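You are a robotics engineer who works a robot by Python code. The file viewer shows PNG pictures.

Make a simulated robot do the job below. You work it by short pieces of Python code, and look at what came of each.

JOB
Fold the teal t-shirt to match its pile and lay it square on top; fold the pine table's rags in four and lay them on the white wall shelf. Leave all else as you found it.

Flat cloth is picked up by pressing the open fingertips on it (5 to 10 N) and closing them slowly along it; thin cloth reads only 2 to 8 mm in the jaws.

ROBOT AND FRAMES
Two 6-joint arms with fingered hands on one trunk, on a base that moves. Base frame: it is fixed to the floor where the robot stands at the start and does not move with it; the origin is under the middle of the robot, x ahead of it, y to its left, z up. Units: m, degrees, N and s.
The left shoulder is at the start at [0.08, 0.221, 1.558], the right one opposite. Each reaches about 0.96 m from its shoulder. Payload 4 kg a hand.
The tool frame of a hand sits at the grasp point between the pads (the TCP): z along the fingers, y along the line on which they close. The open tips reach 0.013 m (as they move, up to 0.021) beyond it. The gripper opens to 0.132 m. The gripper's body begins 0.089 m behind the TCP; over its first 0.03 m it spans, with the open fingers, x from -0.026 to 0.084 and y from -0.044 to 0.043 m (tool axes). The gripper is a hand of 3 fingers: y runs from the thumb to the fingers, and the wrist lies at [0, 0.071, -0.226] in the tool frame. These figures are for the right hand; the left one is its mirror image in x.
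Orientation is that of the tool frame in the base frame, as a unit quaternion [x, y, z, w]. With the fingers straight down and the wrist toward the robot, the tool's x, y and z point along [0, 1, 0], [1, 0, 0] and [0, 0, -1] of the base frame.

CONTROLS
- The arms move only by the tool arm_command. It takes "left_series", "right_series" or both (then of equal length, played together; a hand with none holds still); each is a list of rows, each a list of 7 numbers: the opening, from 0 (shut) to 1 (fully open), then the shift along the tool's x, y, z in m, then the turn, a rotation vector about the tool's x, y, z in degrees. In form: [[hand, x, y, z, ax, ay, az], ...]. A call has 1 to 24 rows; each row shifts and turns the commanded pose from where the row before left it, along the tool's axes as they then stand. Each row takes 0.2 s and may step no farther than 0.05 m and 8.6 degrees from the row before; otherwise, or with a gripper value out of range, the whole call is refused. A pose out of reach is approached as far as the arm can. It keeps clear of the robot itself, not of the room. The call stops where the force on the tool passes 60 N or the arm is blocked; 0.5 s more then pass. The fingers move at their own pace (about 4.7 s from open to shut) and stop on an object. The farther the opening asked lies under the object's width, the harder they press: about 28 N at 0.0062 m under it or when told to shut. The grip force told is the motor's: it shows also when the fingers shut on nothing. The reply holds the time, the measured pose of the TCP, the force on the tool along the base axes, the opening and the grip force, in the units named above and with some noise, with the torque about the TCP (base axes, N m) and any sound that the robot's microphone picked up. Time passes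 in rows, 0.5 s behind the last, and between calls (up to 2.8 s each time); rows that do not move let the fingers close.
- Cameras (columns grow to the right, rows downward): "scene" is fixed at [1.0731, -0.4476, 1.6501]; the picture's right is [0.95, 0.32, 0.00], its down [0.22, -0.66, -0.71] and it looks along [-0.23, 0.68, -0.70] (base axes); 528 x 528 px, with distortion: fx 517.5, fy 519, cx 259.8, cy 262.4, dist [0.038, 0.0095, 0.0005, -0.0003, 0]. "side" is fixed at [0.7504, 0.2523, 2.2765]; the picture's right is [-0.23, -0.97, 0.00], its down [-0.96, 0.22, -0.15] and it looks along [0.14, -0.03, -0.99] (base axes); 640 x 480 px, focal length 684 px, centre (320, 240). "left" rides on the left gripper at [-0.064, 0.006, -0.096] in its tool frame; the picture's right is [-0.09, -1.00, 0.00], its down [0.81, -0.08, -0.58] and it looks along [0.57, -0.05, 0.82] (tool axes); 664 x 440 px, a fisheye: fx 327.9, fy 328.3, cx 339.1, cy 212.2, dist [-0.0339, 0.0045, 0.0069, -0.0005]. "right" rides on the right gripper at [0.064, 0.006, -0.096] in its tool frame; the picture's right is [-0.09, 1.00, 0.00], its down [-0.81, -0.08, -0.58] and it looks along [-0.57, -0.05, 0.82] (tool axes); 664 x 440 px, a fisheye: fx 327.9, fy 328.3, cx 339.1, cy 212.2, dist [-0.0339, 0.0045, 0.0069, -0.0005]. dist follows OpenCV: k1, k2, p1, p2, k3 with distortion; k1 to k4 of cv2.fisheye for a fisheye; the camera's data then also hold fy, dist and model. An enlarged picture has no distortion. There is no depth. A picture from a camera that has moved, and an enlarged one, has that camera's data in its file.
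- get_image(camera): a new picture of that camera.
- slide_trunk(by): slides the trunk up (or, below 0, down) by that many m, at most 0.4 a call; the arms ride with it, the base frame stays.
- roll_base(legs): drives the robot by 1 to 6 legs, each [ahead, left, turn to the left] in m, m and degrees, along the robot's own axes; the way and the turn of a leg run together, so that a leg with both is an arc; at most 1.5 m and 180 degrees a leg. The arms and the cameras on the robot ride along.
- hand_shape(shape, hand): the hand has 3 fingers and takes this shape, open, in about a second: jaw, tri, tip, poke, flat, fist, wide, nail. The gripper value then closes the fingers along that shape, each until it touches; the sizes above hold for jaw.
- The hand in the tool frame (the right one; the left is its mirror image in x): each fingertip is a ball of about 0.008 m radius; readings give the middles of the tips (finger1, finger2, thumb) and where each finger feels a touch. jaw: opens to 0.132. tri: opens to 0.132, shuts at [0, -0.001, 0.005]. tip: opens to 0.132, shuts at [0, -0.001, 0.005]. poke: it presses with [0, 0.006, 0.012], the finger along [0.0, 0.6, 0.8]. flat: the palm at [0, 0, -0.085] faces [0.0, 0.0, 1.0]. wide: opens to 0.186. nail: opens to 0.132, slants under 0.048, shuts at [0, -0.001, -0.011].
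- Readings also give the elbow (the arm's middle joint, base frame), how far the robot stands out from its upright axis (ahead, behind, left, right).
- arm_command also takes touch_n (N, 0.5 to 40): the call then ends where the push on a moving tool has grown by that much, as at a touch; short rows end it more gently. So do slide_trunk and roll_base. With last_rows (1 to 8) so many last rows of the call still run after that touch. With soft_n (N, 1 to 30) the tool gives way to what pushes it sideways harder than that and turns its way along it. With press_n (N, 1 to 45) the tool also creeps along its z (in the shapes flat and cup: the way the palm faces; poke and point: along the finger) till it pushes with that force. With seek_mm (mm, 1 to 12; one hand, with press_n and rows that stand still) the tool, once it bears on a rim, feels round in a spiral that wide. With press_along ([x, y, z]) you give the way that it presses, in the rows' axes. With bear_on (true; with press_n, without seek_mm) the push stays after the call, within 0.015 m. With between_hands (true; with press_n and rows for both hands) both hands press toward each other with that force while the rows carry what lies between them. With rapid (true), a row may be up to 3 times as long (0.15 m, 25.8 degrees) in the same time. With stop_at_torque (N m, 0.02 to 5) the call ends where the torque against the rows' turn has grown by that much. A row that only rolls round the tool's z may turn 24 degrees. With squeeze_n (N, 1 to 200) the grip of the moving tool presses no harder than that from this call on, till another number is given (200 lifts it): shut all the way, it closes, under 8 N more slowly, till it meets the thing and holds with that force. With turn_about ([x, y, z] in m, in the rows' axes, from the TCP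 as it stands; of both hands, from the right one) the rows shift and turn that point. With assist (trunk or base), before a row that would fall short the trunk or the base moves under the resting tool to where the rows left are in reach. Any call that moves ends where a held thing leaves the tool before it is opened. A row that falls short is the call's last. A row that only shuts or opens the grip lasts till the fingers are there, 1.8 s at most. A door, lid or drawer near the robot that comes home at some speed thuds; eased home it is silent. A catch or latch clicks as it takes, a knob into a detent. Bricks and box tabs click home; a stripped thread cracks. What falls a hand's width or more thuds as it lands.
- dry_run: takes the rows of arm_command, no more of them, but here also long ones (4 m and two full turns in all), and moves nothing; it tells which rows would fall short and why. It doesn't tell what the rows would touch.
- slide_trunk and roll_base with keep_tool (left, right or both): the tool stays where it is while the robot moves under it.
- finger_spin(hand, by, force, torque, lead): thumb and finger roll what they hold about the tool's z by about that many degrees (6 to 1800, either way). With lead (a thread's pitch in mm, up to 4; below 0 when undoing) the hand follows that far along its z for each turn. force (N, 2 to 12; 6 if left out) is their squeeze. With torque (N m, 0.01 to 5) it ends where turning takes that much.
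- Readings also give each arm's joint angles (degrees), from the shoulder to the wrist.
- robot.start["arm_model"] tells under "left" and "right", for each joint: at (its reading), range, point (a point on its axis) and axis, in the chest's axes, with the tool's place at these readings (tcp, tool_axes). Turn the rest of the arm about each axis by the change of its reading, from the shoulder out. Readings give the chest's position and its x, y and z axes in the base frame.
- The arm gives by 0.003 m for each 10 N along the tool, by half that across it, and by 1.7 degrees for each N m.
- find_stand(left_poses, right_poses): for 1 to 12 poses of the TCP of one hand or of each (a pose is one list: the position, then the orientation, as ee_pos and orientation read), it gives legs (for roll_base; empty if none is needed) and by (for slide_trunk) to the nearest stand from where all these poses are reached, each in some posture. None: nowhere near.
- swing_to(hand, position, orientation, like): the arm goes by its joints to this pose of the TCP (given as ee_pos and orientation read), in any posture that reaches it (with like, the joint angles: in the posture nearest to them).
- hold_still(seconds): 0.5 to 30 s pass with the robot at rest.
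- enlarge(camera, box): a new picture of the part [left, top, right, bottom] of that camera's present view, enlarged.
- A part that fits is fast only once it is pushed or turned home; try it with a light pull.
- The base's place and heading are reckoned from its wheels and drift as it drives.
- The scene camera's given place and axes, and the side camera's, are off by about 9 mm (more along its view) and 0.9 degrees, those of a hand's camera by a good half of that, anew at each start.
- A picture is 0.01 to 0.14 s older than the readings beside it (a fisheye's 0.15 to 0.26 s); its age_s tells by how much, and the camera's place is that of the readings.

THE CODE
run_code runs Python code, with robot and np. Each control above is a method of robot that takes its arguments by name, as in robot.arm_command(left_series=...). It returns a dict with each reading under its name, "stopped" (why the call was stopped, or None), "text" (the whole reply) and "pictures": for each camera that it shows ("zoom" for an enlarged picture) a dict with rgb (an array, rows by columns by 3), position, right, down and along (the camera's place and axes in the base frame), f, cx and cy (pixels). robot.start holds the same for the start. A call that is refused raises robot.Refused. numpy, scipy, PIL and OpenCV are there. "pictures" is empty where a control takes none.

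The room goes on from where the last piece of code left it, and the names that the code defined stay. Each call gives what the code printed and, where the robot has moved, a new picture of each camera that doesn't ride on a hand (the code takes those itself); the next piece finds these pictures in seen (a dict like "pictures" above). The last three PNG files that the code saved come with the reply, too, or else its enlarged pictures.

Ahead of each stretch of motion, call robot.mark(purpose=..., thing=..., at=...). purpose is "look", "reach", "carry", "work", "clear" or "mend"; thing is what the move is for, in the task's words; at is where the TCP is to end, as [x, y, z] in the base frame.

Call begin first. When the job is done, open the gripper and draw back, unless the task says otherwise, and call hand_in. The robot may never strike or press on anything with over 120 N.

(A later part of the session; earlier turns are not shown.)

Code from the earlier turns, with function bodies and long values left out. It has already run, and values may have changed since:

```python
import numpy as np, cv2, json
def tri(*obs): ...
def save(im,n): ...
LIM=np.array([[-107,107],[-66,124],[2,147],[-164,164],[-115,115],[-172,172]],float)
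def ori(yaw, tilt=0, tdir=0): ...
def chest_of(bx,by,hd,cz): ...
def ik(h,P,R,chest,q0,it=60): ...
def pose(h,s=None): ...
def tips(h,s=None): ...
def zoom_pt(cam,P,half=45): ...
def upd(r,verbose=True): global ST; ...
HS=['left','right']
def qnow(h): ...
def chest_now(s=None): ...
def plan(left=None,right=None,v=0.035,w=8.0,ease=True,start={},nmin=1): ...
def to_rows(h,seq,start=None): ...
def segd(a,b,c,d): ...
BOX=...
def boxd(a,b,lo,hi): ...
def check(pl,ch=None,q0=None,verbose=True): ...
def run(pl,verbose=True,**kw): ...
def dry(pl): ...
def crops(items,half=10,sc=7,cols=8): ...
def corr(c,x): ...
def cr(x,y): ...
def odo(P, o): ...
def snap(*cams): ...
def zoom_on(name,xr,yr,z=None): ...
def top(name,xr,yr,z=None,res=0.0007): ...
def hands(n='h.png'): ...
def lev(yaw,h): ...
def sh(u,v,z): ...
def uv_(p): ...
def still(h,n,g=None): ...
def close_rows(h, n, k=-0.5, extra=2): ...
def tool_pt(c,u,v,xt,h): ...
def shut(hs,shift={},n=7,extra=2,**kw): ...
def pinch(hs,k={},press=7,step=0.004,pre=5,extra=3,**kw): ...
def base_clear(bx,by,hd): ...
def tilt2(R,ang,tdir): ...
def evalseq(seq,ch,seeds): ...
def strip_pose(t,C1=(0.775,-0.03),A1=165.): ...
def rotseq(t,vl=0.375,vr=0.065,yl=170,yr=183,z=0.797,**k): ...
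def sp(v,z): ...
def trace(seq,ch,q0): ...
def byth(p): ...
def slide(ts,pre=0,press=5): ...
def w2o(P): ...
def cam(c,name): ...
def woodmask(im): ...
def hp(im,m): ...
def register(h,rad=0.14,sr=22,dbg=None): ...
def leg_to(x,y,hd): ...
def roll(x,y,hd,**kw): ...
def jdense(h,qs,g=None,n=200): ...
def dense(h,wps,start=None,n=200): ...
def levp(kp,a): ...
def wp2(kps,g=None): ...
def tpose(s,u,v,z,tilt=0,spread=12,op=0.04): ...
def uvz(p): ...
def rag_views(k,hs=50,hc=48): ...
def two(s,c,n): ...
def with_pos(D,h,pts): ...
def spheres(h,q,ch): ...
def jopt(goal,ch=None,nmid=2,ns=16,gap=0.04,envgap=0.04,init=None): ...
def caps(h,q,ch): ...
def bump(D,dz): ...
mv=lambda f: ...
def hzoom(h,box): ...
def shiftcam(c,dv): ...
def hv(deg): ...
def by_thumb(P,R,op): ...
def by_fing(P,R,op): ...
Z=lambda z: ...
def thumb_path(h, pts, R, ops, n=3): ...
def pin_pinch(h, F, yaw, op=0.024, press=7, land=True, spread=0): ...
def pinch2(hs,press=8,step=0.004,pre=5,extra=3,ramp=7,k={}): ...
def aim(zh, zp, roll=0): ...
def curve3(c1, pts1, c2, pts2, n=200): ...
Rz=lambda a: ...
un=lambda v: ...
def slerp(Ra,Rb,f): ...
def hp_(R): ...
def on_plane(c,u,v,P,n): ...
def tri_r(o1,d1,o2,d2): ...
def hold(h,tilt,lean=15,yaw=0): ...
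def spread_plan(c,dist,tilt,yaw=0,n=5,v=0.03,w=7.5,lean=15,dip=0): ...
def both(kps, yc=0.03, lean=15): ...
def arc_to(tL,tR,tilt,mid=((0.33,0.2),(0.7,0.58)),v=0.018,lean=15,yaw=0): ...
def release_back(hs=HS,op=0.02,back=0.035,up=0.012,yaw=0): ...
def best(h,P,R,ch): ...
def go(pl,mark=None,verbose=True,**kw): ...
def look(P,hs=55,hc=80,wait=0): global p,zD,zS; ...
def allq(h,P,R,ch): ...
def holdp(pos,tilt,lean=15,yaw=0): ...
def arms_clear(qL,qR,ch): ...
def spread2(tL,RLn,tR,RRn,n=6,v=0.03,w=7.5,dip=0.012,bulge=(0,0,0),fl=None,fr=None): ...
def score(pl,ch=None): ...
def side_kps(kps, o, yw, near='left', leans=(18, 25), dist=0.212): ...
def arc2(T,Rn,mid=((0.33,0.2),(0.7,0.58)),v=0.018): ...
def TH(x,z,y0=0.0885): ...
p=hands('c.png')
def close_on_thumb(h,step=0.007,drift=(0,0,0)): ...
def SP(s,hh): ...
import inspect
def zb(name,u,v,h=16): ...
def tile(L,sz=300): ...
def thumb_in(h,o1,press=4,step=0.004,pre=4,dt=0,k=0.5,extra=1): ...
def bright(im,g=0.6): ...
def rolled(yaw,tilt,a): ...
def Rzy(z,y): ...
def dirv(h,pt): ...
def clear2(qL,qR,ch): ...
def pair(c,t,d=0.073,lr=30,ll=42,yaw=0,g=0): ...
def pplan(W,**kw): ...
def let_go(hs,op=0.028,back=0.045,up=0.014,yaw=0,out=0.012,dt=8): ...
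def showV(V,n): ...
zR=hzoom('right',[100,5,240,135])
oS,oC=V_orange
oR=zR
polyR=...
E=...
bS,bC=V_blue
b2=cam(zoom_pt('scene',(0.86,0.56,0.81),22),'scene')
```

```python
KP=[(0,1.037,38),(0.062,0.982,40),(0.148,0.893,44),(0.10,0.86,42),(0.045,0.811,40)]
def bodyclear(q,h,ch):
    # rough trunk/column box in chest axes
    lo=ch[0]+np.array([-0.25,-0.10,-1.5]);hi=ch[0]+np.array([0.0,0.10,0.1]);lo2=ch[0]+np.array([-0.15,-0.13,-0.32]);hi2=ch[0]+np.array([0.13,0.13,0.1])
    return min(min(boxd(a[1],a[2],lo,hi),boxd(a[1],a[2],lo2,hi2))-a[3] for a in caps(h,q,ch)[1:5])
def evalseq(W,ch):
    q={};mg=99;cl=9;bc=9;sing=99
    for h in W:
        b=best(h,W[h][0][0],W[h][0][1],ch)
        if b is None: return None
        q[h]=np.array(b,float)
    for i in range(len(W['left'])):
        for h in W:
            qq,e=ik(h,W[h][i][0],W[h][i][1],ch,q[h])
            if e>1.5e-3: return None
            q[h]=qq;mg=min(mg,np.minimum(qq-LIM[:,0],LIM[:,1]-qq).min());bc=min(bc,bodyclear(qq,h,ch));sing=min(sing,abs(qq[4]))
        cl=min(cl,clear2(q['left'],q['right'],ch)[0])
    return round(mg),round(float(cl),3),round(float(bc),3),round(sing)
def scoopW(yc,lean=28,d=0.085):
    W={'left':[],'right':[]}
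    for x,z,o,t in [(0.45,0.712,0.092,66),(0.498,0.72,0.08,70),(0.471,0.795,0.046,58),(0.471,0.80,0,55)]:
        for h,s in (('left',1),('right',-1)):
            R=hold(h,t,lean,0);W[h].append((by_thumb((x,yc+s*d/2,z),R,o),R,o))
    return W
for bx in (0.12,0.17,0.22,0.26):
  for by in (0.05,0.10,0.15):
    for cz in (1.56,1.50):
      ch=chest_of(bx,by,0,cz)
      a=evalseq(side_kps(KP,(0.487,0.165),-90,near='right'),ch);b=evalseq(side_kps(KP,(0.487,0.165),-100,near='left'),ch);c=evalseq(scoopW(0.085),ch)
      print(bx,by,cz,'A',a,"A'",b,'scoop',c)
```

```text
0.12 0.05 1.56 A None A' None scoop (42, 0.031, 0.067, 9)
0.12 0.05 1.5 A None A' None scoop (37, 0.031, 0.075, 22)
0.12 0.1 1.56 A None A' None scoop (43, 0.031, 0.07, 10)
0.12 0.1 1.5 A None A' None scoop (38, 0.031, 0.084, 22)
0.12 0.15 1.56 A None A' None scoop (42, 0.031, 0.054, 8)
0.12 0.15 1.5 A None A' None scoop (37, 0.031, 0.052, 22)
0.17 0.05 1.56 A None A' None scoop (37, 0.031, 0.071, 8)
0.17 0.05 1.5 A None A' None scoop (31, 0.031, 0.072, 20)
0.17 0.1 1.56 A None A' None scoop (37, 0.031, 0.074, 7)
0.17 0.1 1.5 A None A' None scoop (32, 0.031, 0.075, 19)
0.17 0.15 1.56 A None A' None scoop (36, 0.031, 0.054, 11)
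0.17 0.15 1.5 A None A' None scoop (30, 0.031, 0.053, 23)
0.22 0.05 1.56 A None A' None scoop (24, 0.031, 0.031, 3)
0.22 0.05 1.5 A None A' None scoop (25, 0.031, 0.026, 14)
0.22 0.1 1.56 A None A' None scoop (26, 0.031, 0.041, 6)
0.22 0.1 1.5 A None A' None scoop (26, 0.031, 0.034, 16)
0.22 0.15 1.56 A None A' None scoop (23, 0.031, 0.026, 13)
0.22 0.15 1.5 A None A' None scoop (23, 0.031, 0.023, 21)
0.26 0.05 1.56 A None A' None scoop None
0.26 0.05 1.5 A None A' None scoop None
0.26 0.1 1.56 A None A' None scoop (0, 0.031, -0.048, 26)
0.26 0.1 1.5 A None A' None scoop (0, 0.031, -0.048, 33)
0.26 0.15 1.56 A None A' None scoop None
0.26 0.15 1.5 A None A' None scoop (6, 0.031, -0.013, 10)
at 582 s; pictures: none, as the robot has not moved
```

```python
for bx,by in [(0.2645,0.19),(0.2,0.10),(0.15,0.10)]:
  ch=chest_of(bx,by,0,1.57)
  for nm,yw,near in (("A'",-102,'left'),('A',-90,'right'),("B'",100,'right'),('B',90,'left')):
    print(bx,by,nm)
    if yw<0: W=side_kps(KP,(0.487,0.165),yw,near=near)
    else:
        u=hv(yw);e=hv(yw-90);far='right' if near=='left' else 'left';W={near:[],far:[]}
        for k in KP:
            P_=np.array([0.487,0.03,k[1]])+u*k[0];W[near].append((P_,holdp('left',k[2],18,yw),0));W[far].append((P_+e*0.212,holdp('right',k[2],25,yw),0))
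    for h in HS: print('   ',h,[best(h,w[0],w[1],ch) for w in W[h][::2]])
```

```text
0.2645 0.19 A'
    left [[-60, -31, 131, -12, -93, -32], [-77, -12, 92, -12, -72, -10], [-67, -18, 83, -14, -59, -16]]
    right [[-24, 19, 80, 16, -111, 146], [-10, 12, 63, 6, -93, 128], None]
0.2645 0.19 A
    left [None, None, None]
    right [[-75, -15, 120, -12, -98, 151], [-64, -30, 104, -14, -71, 146], [-73, -13, 79, -14, -61, 158]]
0.2645 0.19 B'
    left [[-41, 39, 47, 18, -94, 157], [-32, 29, 38, 12, -82, 146], None]
    right [[17, -48, 137, 3, -76, -106], [-57, -37, 107, -9, -60, -27], [-8, -35, 91, -1, -43, -80]]
0.2645 0.19 B
    left [[-81, 13, 89, -13, -97, 158], [-78, -4, 84, -14, -80, 158], [-80, 17, 43, -16, -57, 167]]
    right [None, [-15, 17, 56, 6, -91, -93], [-4, 27, 25, -2, -71, -102]]
0.2 0.1 A'
    left [[-23, -34, 132, -6, -86, -67], [-56, -21, 98, -8, -66, -31], [-36, -23, 86, -8, -51, -50]]
    right [[-29, 37, 50, 16, -99, 148], [-19, 32, 32, 9, -81, 135], None]
0.2 0.1 A
    left [None, None, None]
    right [[-69, 1, 104, -12, -97, 146], [-60, -14, 94, -13, -75, 141], [-67, 3, 62, -14, -59, 152]]
0.2 0.1 B'
    left [[-30, 39, 47, 16, -97, 147], [-20, 36, 24, 9, -78, 134], None]
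    right [[-23, -34, 132, -6, -85, -66], [-56, -21, 99, -9, -66, -30], [-35, -23, 86, -9, -51, -49]]
0.2 0.1 B
    left [[-70, 2, 103, -12, -97, 146], [-61, -14, 93, -13, -75, 141], [-68, 4, 61, -14, -59, 153]]
    right [None, None, None]
0.15 0.1 A'
    left [[-18, -26, 127, -5, -89, -73], [-47, -16, 95, -6, -66, -41], [-28, -17, 82, -6, -52, -59]]
    right [[-27, 56, 14, 16, -83, 141], None, None]
0.15 0.1 A
    left [[-9, 31, 60, -2, -111, -98], None, None]
    right [[-63, 4, 100, -10, -95, 140], [-52, -10, 90, -13, -74, 133], [-60, 7, 58, -13, -57, 145]]
0.15 0.1 B'
    left [None, None, None]
    right [[-18, -26, 128, -5, -89, -72], [-46, -16, 95, -6, -66, -39], [-27, -17, 82, -7, -52, -57]]
0.15 0.1 B
    left [[-63, 5, 99, -11, -95, 140], [-52, -10, 89, -13, -74, 133], [-61, 8, 57, -13, -57, 146]]
    right [[-8, 31, 60, -2, -111, -98], None, None]
at 582 s; pictures: none, as the robot has not moved
```

```python
for bx in (0.19,0.21,0.23):
  for by in (0.11,0.15,0.19):
    for cz in (1.56,1.52):
      ch=chest_of(bx,by,0,cz)
      o=[evalseq(side_kps(KP,(0.487,0.165),yw,near='left',leans=ln),ch) for yw,ln in ((-100,(18,15)),(-95,(18,10)),(-90,(18,10)))]
      print(bx,by,cz,o,'scoop',evalseq(scoopW(0.085),ch))
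```

```text
0.19 0.11 1.56 [None, None, None] scoop (35, 0.031, 0.056, 8)
0.19 0.11 1.52 [None, None, None] scoop (31, 0.031, 0.054, 14)
0.19 0.15 1.56 [None, None, None] scoop (33, 0.031, 0.053, 14)
0.19 0.15 1.52 [None, None, None] scoop (29, 0.031, 0.051, 21)
0.19 0.19 1.56 [None, None, None] scoop (31, 0.031, -0.016, 17)
0.19 0.19 1.52 [None, (4, 0.03, -0.025, 66), (5, 0.021, -0.029, 60)] scoop (30, 0.031, -0.03, 24)
0.21 0.11 1.56 [None, None, None] scoop (31, 0.031, 0.042, 4)
0.21 0.11 1.52 [None, None, None] scoop (29, 0.031, 0.038, 12)
0.21 0.15 1.56 [None, None, None] scoop (27, 0.031, 0.035, 17)
0.21 0.15 1.52 [(4, 0.068, -0.024, 62), (5, 0.053, -0.026, 65), None] scoop (27, 0.031, 0.033, 22)
0.21 0.19 1.56 [None, None, None] scoop (25, 0.031, -0.035, 20)
0.21 0.19 1.52 [(2, 0.043, -0.025, 66), (3, 0.03, -0.029, 67), (3, 0.019, -0.032, 69)] scoop (25, 0.031, -0.048, 27)
0.23 0.11 1.56 [None, None, None] scoop (19, 0.031, 0.029, 7)
0.23 0.11 1.52 [(5, 0.095, -0.028, 60), (5, 0.074, -0.031, 62), None] scoop (19, 0.031, 0.024, 12)
0.23 0.15 1.56 [None, None, None] scoop None
0.23 0.15 1.52 [(2, 0.071, -0.033, 63), (4, 0.053, -0.033, 65), (4, 0.041, -0.032, 67)] scoop None
0.23 0.19 1.56 [None, (8, 0.046, -0.039, 59), None] scoop (18, 0.031, -0.048, 24)
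0.23 0.19 1.52 [(0, 0.044, -0.036, 66), (2, 0.03, -0.04, 68), (2, 0.018, -0.045, 69)] scoop (18, 0.031, -0.048, 30)
at 582 s; pictures: none, as the robot has not moved
```

```python
BOX['green']=([0.99,0.14,1.09],[1.135,0.3,1.112])
PL,RL=pose('left');PR,RR=pose('right')
Rl=ori(-5,55,-5);Rr=aim(35,-25,0)
Wl=[((0.925,0.33,1.125),slerp(RL,Rl,0.35)),((0.84,0.45,1.02),slerp(RL,Rl,0.8)),((0.785,0.555,0.875),Rl)]
Wr=[((0.93,0.16,1.135),slerp(RR,Rr,0.2)),((0.84,0.11,1.06),slerp(RR,Rr,0.65)),((0.77,0.07,0.96),Rr)]
pl=plan(left=[(np.array(a),b,0.03) for a,b in Wl],right=[(np.array(a),b,0.028) for a,b in Wr],v=0.036,w=7)
r=go(pl,('reach','blue rag','left'))
if r: look(np.array([0.87,0.57,0.80]),hs=45,hc=36,wait=0)
```

```text
rows 15 bad [] 0 margin {'left': (6, 4, 0), 'right': (13, 4, 0)} dq {'left': 7, 'right': 4} arms (np.float64(0.076), 'fing', 'fing', 0) env (np.float64(-0.004), 'L', 'fing', 'red', 14) qend {'left': [35, -13, 88, 11, -64, -43], 'right': [18, -17, 90, 70, -90, -1]}
t 586.0 stopped None
  left [0.786  0.5538 0.8736] F [1.2, 2.0, -0.5] open 0.0308 ff 0.1 q [34.8, -12.9, 0.0, 87.8, 10.8, -63.6, -43.2]
  right [0.7712 0.07   0.9594] F [1.6, 1.9, -2.1] open 0.0277 ff 0.1 q [18.2, -17.1, 0.0, 89.9, 70.3, -90.3, -1.9]
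  >> ["left joints allow a turn about the tool's z of: [80.0, -230.0]", "right joints allow a turn about the tool's z of: [120.0, -180.0]"]
at 586 s; pictures: scene, side, a.png, b.png
```

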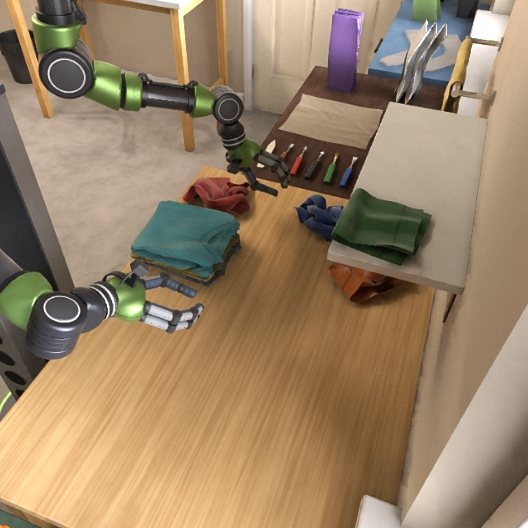

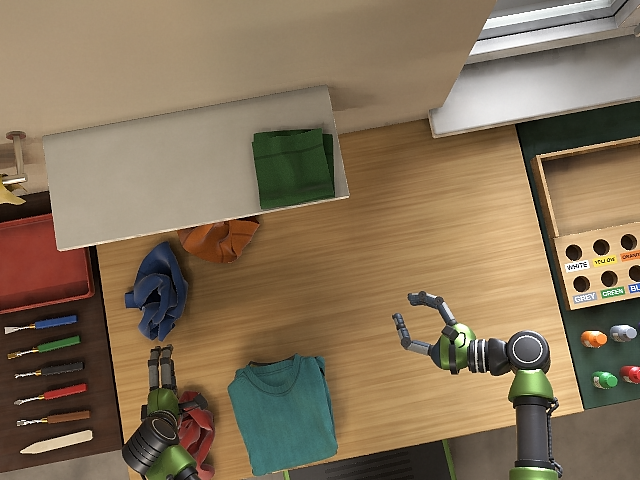

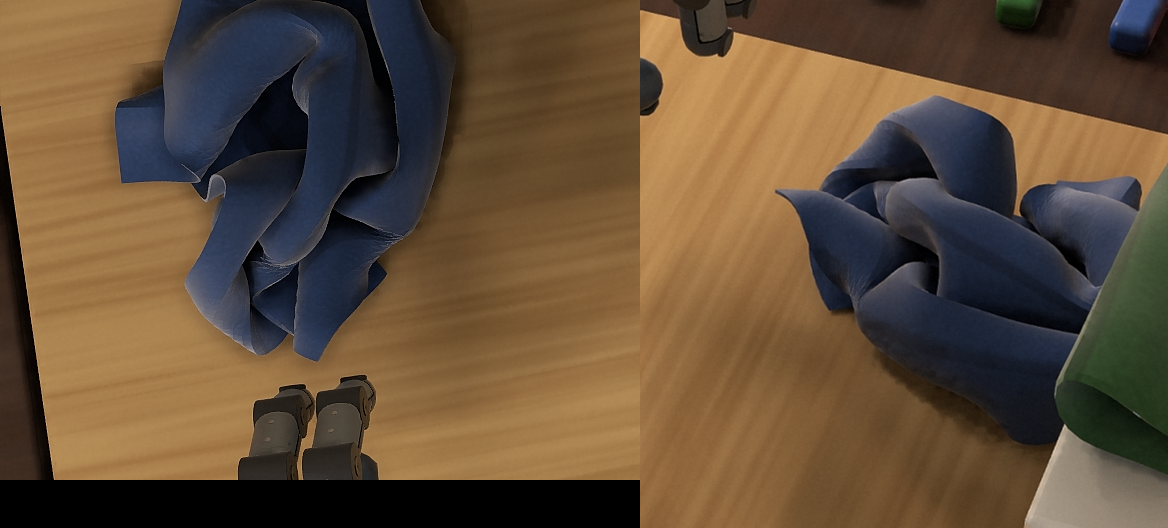

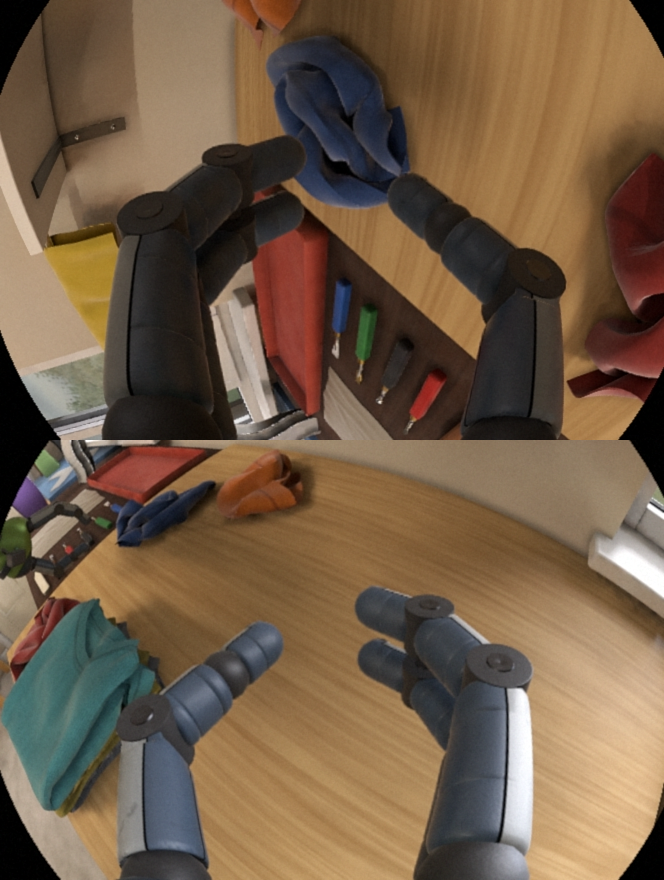

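```python
zL=hzoom('left',[320,85,440,205]);save(np.rot90(bright(zL['rgb'],0.55),-1).copy(),'a.png')
zS=cam(zoom_pt('scene',(0.85,0.565,0.80),20),'scene');zD=cam(zoom_pt('side',(0.85,0.575,0.80),24),'side');two({'rgb':bright(zD['rgb'],0.6)},{'rgb':bright(zS['rgb'],0.6)},'b.png')
zR=hzoom('right',[100,30,220,130]);save(bright(zR['rgb'],0.55),'c.png')
```

```text
at 586 s; pictures: a.png, b.png, c.png
```

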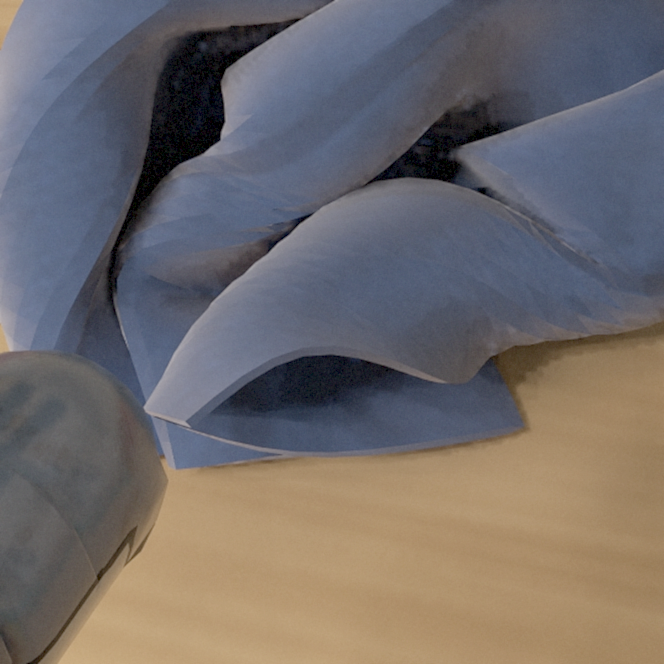

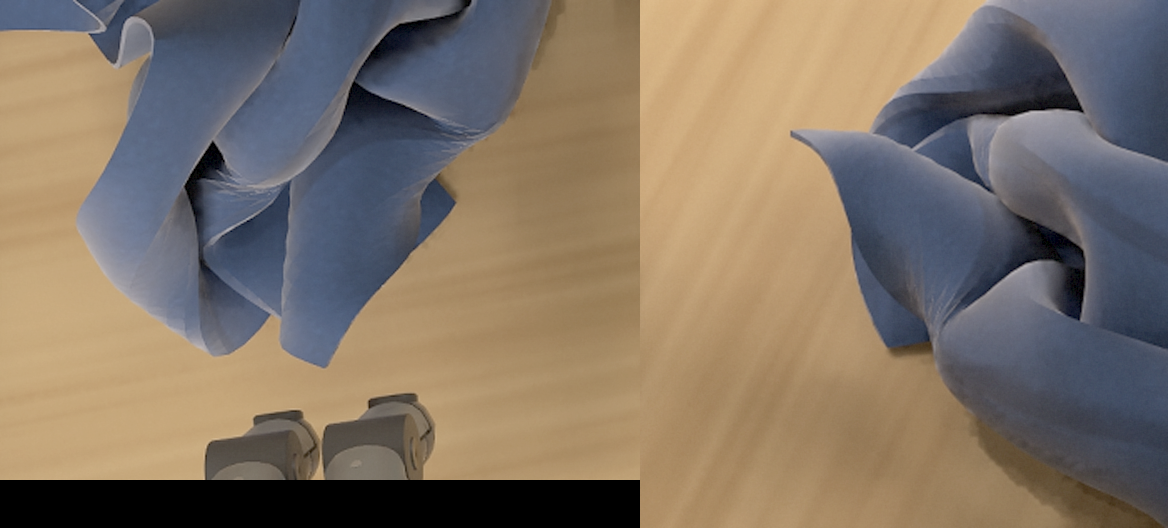

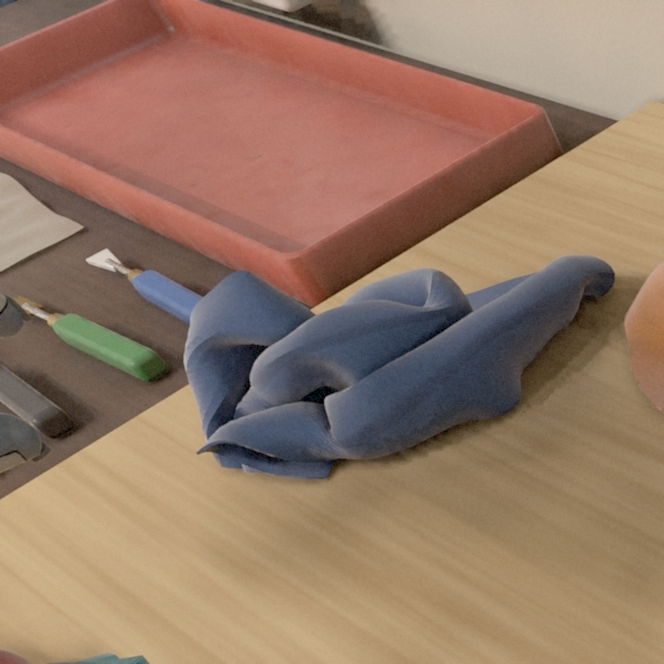

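```python
def unrot(u,v,H=664): return (v,H-1-u)
print('tip a',tri((zL,*unrot(146,408)),(zD,282,347)),'\ntip b',tri((zL,*unrot(190,426)),(zD,327,366),(zS,151,136)))
print('tip a2',tri((zL,*unrot(146,408)),(zS,152,131)))
archL=[unrot(*a) for a in [(190,426),(225,393),(265,366),(320,352),(380,364),(440,381),(470,375),(495,352)]]
A=curve3(zL,archL,zD,[(327,366),(345,335),(365,300),(400,265),(418,240),(422,200),(445,165),(470,145)])
print('left rim');B=curve3(zD,[(282,310),(286,250),(290,185)],zL,[unrot(*a) for a in [(146,408),(185,335),(240,270),(310,215),(380,182)]])
print('low corner',tri((zL,*unrot(524,427)),(zD,456,204),(zS,250,349)))
print('low edge');curve3(zD,[(275,312),(240,290),(205,258)],zL,[unrot(*a) for a in [(280,455),(220,440),(160,415),(130,350),(115,280)]])
```

```text
tip a (array([0.8293, 0.5779, 0.8035]), [0.0004, 0.0004]) 
tip b (array([0.8246, 0.5693, 0.8052]), [0.0013, 0.0015, 0.0013])
tip a2 (array([0.8255, 0.5737, 0.8048]), [0.0028, 0.0028])
(426, 473) [328. 365.] [0.8232 0.5685 0.8085] 0.0
(393, 438) [339. 346.] [0.8264 0.5649 0.8112] 0.0
(366, 398) [351. 325.] [0.8301 0.5613 0.8124] 0.0
(352, 343) [369. 296.] [0.8353 0.5568 0.8106] 0.0001
(364, 283) [394. 271.] [0.8395 0.5518 0.8057] 0.0
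(381, 223) [417. 241.] [0.845  0.5471 0.7987] 0.0001
(375, 193) [422. 205.] [0.8528 0.546  0.7926] 0.0
(352, 168) [429. 189.] [0.8556 0.5435 0.7942] 0.0001
left rim
(282, 310) [359. 491.] [0.8367 0.5766 0.8048] 0.0
(286, 250) [281. 433.] [0.8488 0.5729 0.8074] 0.0
(290, 185) [232. 374.] [0.8622 0.57   0.8048] 0.0
low corner (array([0.854 , 0.5406, 0.7818]), [0.0012, 0.002, 0.0014])
low edge
(275, 312) [416. 501.] [0.8372 0.5805 0.7939] 0.0
(240, 290) [359. 529.] [0.8433 0.5862 0.7971] 0.0
(205, 258) [281. 548.] [0.8512 0.5908 0.8029] 0.0
at 586 s; pictures: none, as the robot has not moved
```

```python
R=ori(5,46,5);op=0.02
W=[((0.798,0.554,0.812),ori(2,50,2),0.024),((0.818,0.556,0.7975),R,op),((0.85,0.560,0.797),R,op)]
pl=plan(left=[(by_thumb(t,Rq,o),Rq,o) for t,Rq,o in W],v=0.014,w=5)
r=go(pl,('reach','blue rag'))
if r:
    print(tips('left'));look(np.array([0.85,0.565,0.80]),hs=35,hc=24,wait=0);zL=hzoom('left',[270,90,470,290]);save(np.rot90(bright(zL['rgb'],0.55),-1).copy(),'c.png')
```

```text
rows 10 bad [] 0 margin {'left': (52, 4, 0)} dq {'left': 5} arms (np.float64(0.287), 'upper', 'upper', 0) env (np.float64(-0.025), 'L', 'fing', 'blue', 8) qend {'left': [23, 4, 63, 2, -61, -19]}
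t 588.4 stopped None
  left [0.8599 0.561  0.813 ] F [0.7, 1.4, -1.1] open 0.0198 ff 0.0 q [23.1, 2.9, 0.0, 64.3, 2.1, -61.4, -19.1]
  right [0.7714 0.0701 0.9593] F [1.3, 2.1, -2.2] open 0.0277 ff 0.0 q [18.2, -17.2, 0.0, 89.9, 70.3, -90.3, -1.9]
  >> ["left joints allow a turn about the tool's z of: [140.0, -190.0]"]
[[0.8775 0.5503 0.8219]
 [0.8758 0.5733 0.8223]
 [0.8485 0.5603 0.7967]]
at 589 s; pictures: scene, side, a.png, b.png, c.png
```

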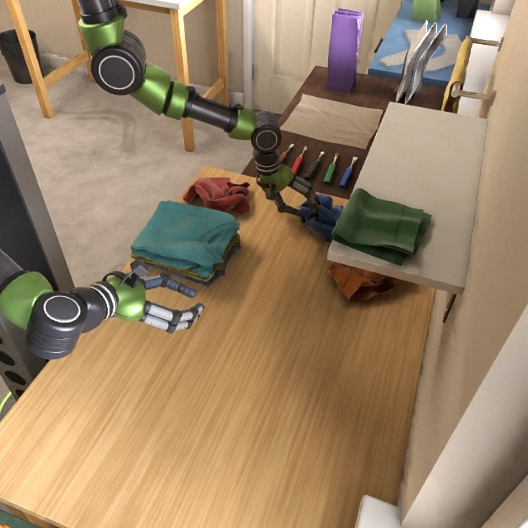

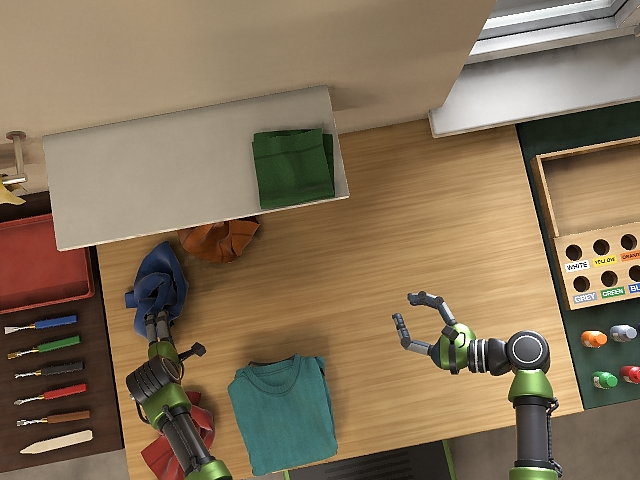

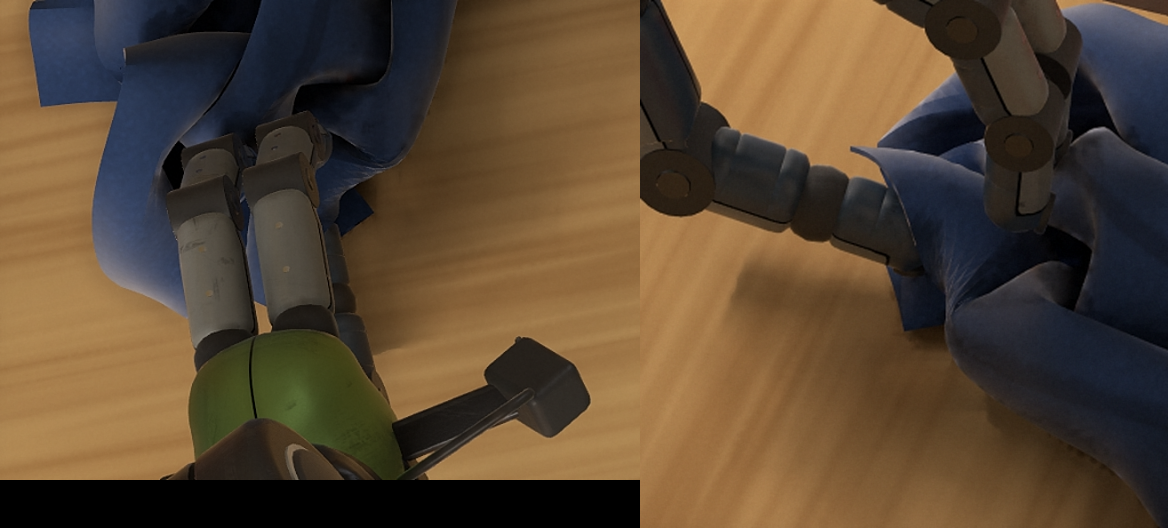

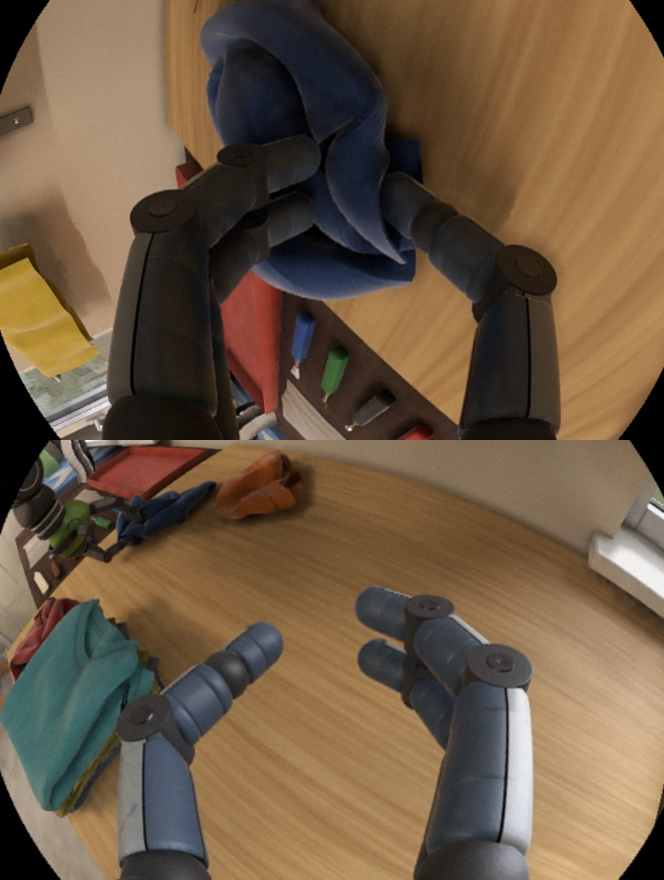

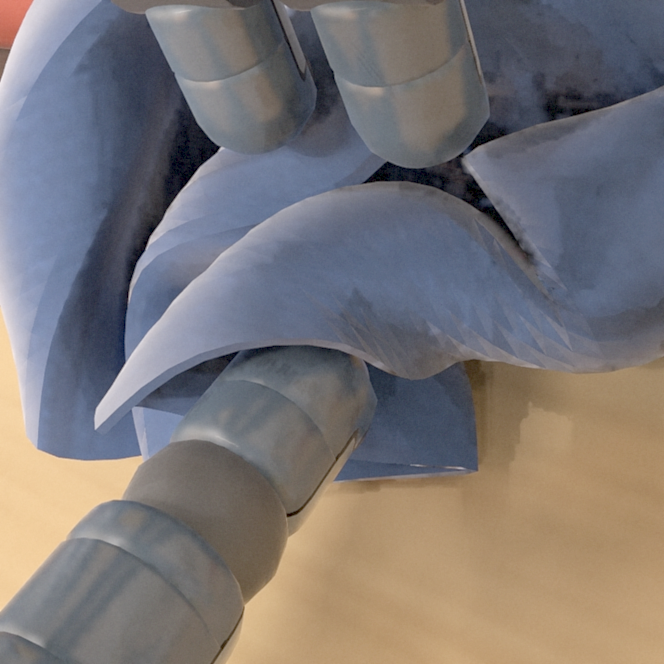

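```python
T=[((0.853,0.561,0.798),0.02),((0.857,0.563,0.80),0.02),((0.858,0.563,0.803),0.015),((0.858,0.563,0.805),0.009),((0.857,0.563,0.807),0.003),((0.857,0.563,0.808),0),((0.857,0.563,0.808),0),((0.857,0.563,0.808),0)]
seq=[];oo=0.02
for t,o in T: seq.append((by_thumb(t,R,oo),R,o/0.132));oo=o
r=go({'left':seq},('reach','blue rag'))
if r:
    print(tips('left'),r['left_fingertips']);look(np.array([0.85,0.565,0.81]),hs=35,hc=24,wait=0);zL=hzoom('left',[250,90,450,290]);save(np.rot90(bright(zL['rgb'],0.55),-1).copy(),'c.png')
```

```text
rows 8 bad [] 0 margin {'left': (53, 4, 1)} dq {'left': 1} arms (np.float64(0.331), 'upper', 'upper', 0) env (np.float64(-0.025), 'L', 'fing', 'blue', 0) qend {'left': [23, 3, 64, 2, -62, -19]}
t 590.7 stopped None
  left [0.8605 0.5634 0.8172] F [1.5, 2.0, -0.6] open 0.0095 ff 28.5 q [23.3, 2.8, 0.0, 65.3, 2.0, -62.3, -18.7]
  right [0.7714 0.0701 0.9593] F [1.5, 2.2, -2.2] open 0.0277 ff 0.0 q [18.2, -17.2, 0.0, 89.9, 70.3, -90.3, -1.9]
  >> ["left joints allow a turn about the tool's z of: [140.0, -190.0]"]
[[0.868  0.5526 0.8208]
 [0.8651 0.5757 0.8206]
 [0.8565 0.5631 0.8142]] [[-0.0114, 0.0071, 0.0022], [0.0118, 0.0064, 0.0017], [0.0001, -0.0049, -0.0008]]
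at 591 s; pictures: scene, side, a.png, b.png, c.png
```

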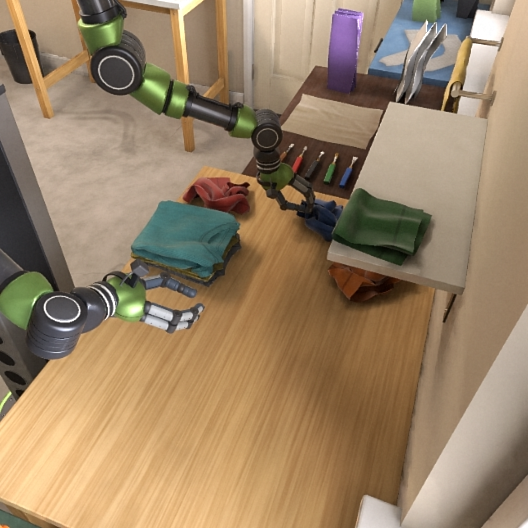

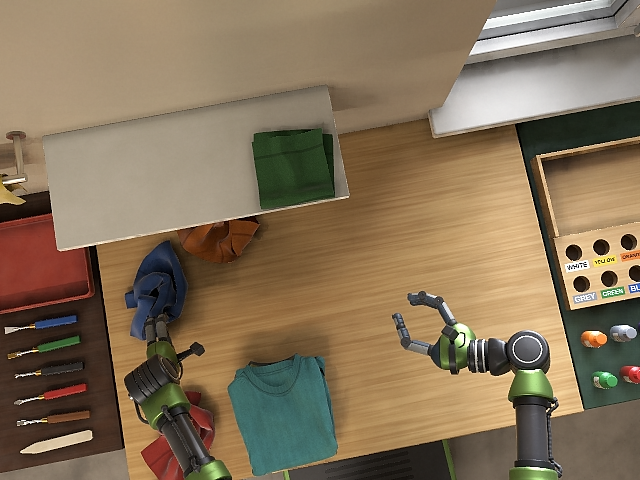

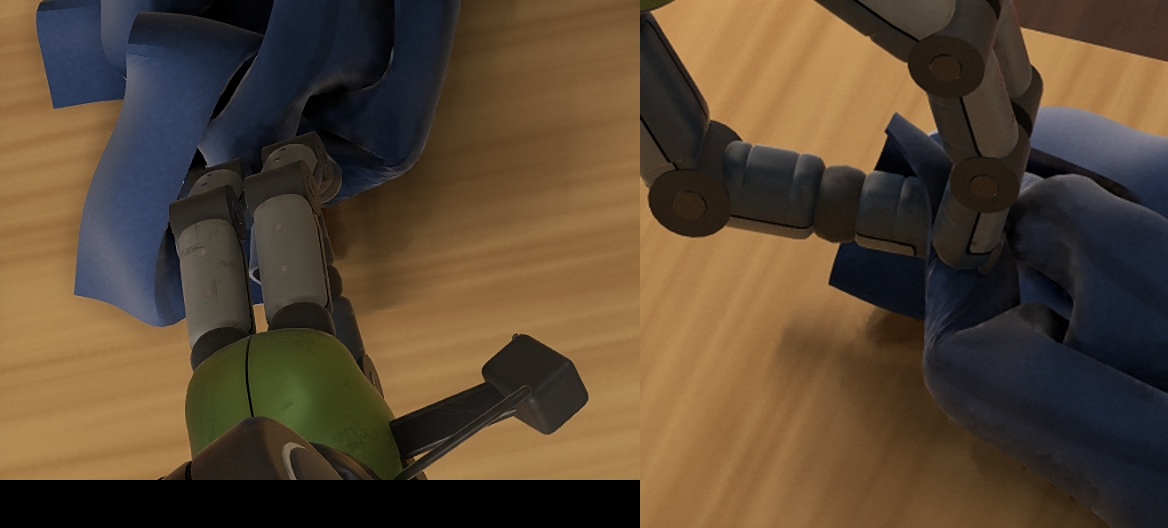

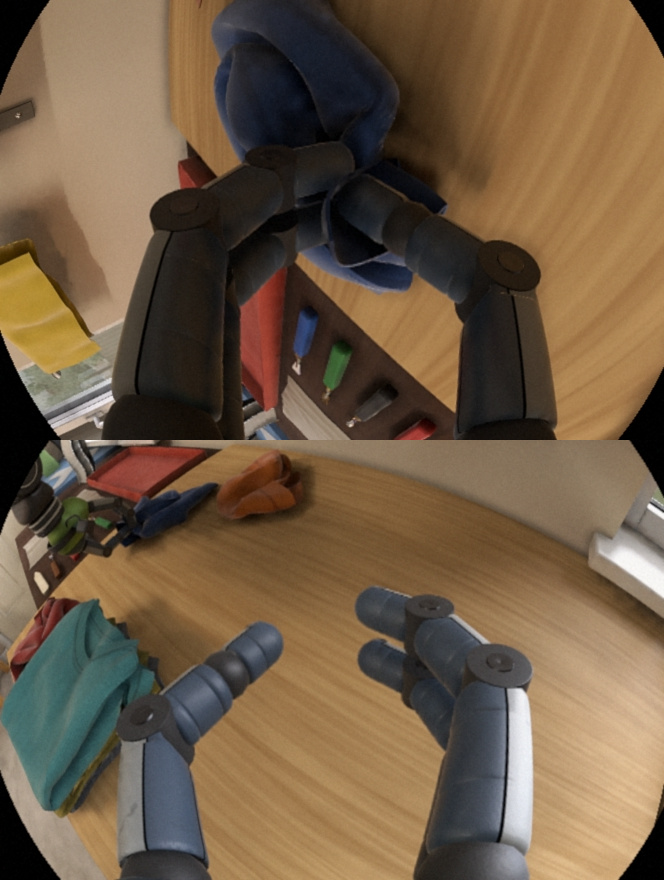

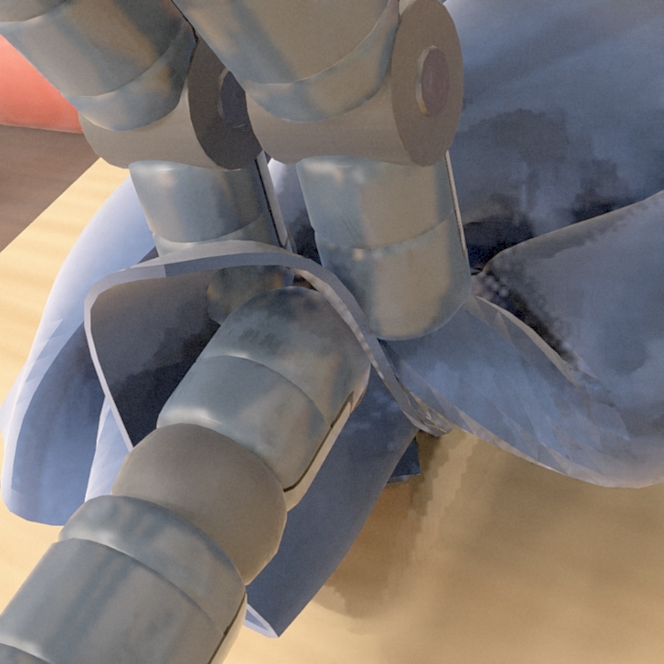

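```python
BOX.pop('blue',None)
W=[((0.875,0.56,0.90),ori(3,50,3)),((0.89,0.55,1.03),ori(0,58,0)),((0.875,0.47,1.15),ori(-5,66,-5)),((0.85,0.32,1.17),ori(-15,68,-15)),((0.83,0.20,1.165),ori(-25,68,-25))]
pl=plan(left=[(np.array(a),b,0) for a,b in W],v=0.036,w=7)
r=go(pl,('carry','blue rag'))
if r:
    P,R=pose('left');look(P+Z(-0.15),hs=75,hc=115,wait=1.0)
```

```text
rows 20 bad [] 0 margin {'left': (14, 2, 14)} dq {'left': 7} arms (np.float64(0.173), 'cam', 'cam', 19) env (np.float64(0.042), 'L', 'palm', 'red', 0) qend {'left': [-28, -11, 129, -2, -90, 3]}
t 595.6 stopped None
  left [0.8297 0.1996 1.1651] F [2.1, 3.0, -1.5] open 0.0084 ff 28.1 q [-28.3, -11.6, 0.0, 130.0, -1.5, -90.2, 2.9]
  right [0.7713 0.0696 0.9593] F [1.4, 1.9, -1.9] open 0.0277 ff 0.1 q [18.2, -17.1, 0.0, 89.9, 70.3, -90.3, -1.9]
  >> ["left joints allow a turn about the tool's z of: [170.0, -160.0]"]
at 599 s; pictures: scene, side, a.png, b.png
```

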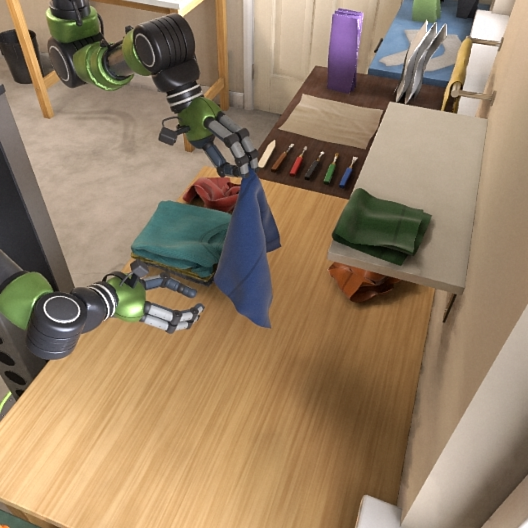

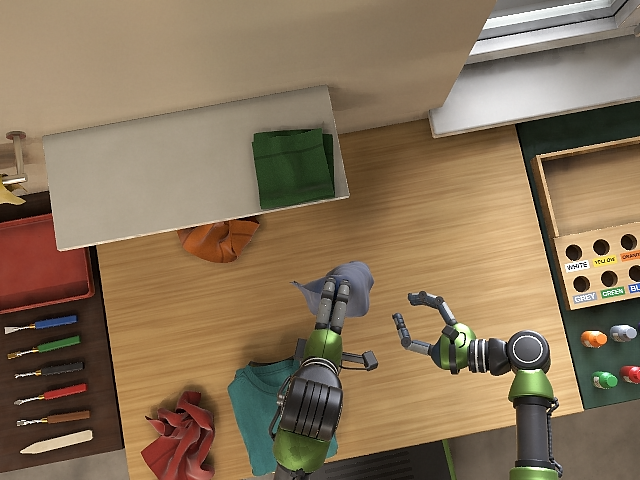

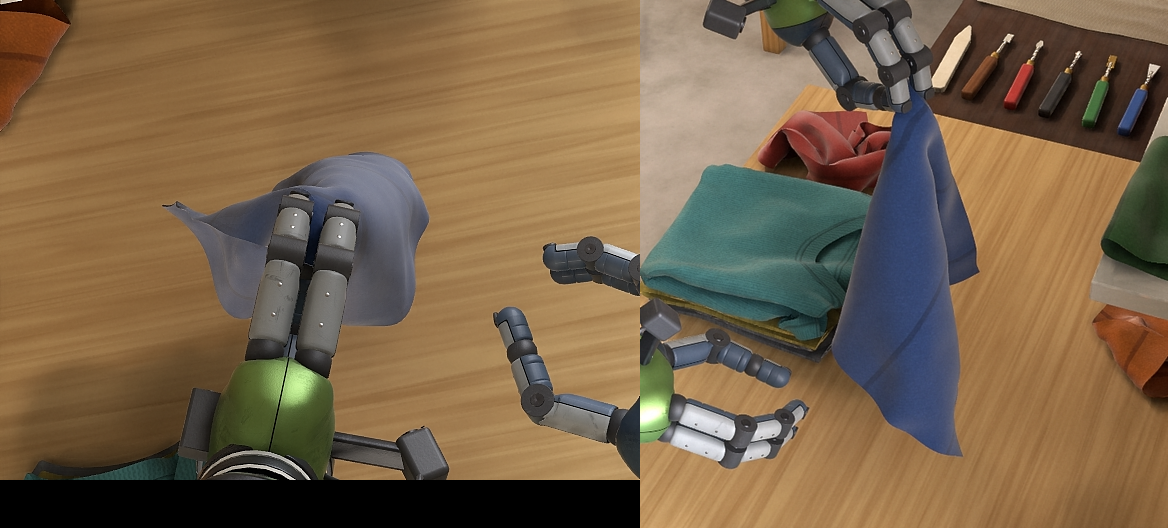

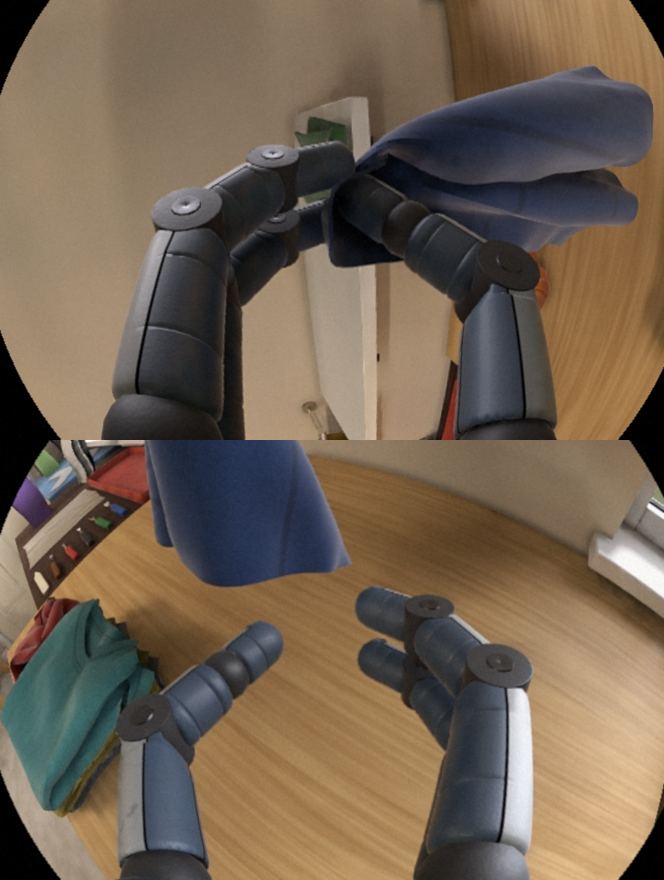

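```python
print('low',tri((zS,962-640,456),(p['right'],352,565-440)))
print('left corner',tri((zS,978-640,272),(zD,162,207)))
zL=hzoom('left',[320,40,664,300]);save(np.rot90(bright(zL['rgb'],0.6),-1).copy(),'a.png')
zR=hzoom('right',[120,0,380,170]);save(bright(zR['rgb'],0.6),'b.png')
zS2=cam(zoom_pt('scene',(0.84,0.21,1.06),62),'scene');zD2=cam(zoom_pt('side',(0.84,0.21,1.0),48),'side');two({'rgb':bright(zD2['rgb'],0.7)},{'rgb':bright(zS2['rgb'],0.65)},'c.png')
```

```text
low (array([0.9013, 0.1404, 0.8529]), [0.0022, 0.0022])
left corner (array([0.8735, 0.2784, 0.9382]), [0.0035, 0.0035])
at 603 s; pictures: a.png, b.png, c.png
```

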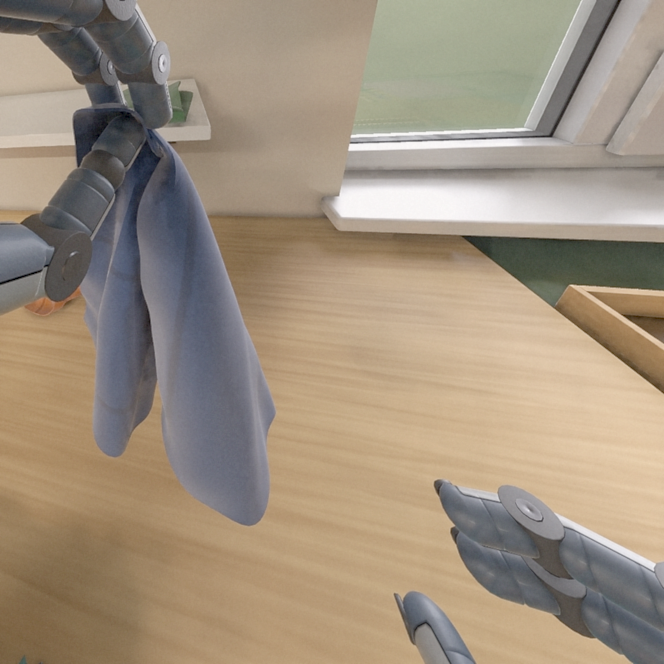

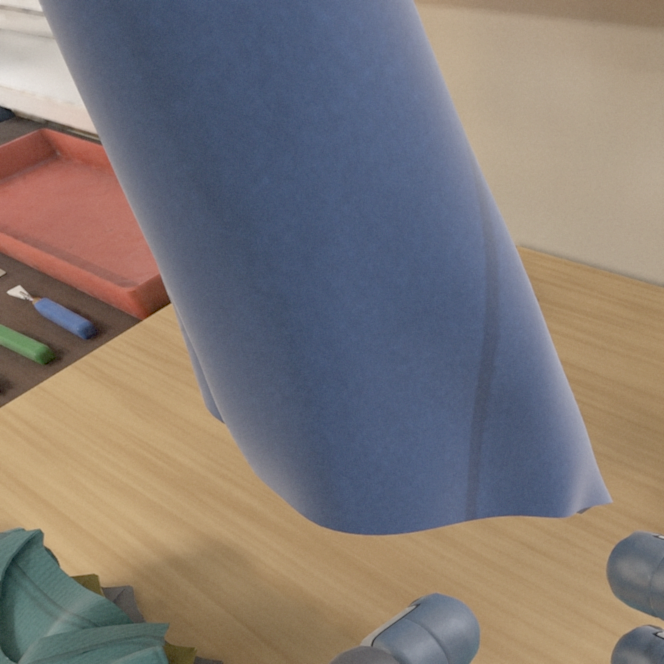

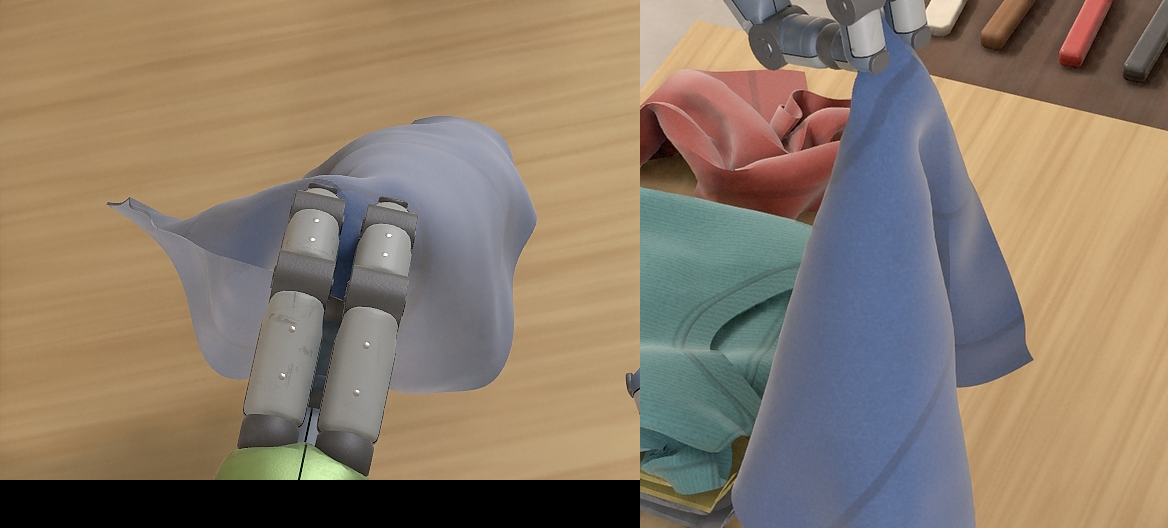

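```python
def foldW(yw,near,y0,leans=(18,12),dist=0.212,x0=0.487,KP=KP):
    far='right' if near=='left' else 'left';u=hv(yw);e=hv(yw+90) if yw<0 else hv(yw-90);W={near:[],far:[]}
    pn,pf=('right','left') if yw<0 else ('left','right')
    for k in KP:
        P_=np.array([x0,y0,k[1]])+u*k[0];W[near].append((P_,holdp(pn,k[2],leans[0],yw),0));W[far].append((P_+e*dist,holdp(pf,k[2],leans[1],yw),0))
    return W
res=[]
for nm,yw,near,y0,hds,bys in (('A',-85,'right',0.165,(0,-15,-30),(0.0,0.08,0.16,0.24)),('B',85,'left',0.03,(0,15,30),(0.20,0.12,0.04,-0.04))):
  for hd in hds:
    for by in bys:
      for bx in (0.17,0.22):
        ch=chest_of(bx,by,hd,1.54)
        a=evalseq(foldW(yw,near,y0,leans=(18,8)),ch)
        if a: print(nm,hd,bx,by,a,'scoop',evalseq(scoopW(0.085 if nm=='A' else 0.11),ch))
```

```text
A 0 0.17 0.0 (1, -0.079, -0.026, 59) scoop (34, 0.031, 0.021, 17)
A 0 0.17 0.08 (1, -0.047, -0.019, 63) scoop (36, 0.031, 0.077, 11)
A 0 0.17 0.16 (2, 0.002, -0.023, 63) scoop (34, 0.031, 0.037, 16)
A 0 0.22 0.24 (0, 0.066, -0.046, 61) scoop (21, 0.031, -0.048, 27)
B 0 0.17 0.2 (1, -0.08, -0.027, 59) scoop (34, 0.031, 0.013, 17)
B 0 0.17 0.12 (1, -0.05, -0.019, 63) scoop (36, 0.031, 0.076, 11)
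B 0 0.17 0.04 (1, -0.001, -0.022, 63) scoop (34, 0.031, 0.046, 16)
B 0 0.22 -0.04 (0, 0.063, -0.045, 61) scoop (21, 0.031, -0.048, 27)
at 603 s; pictures: none, as the robot has not moved
```

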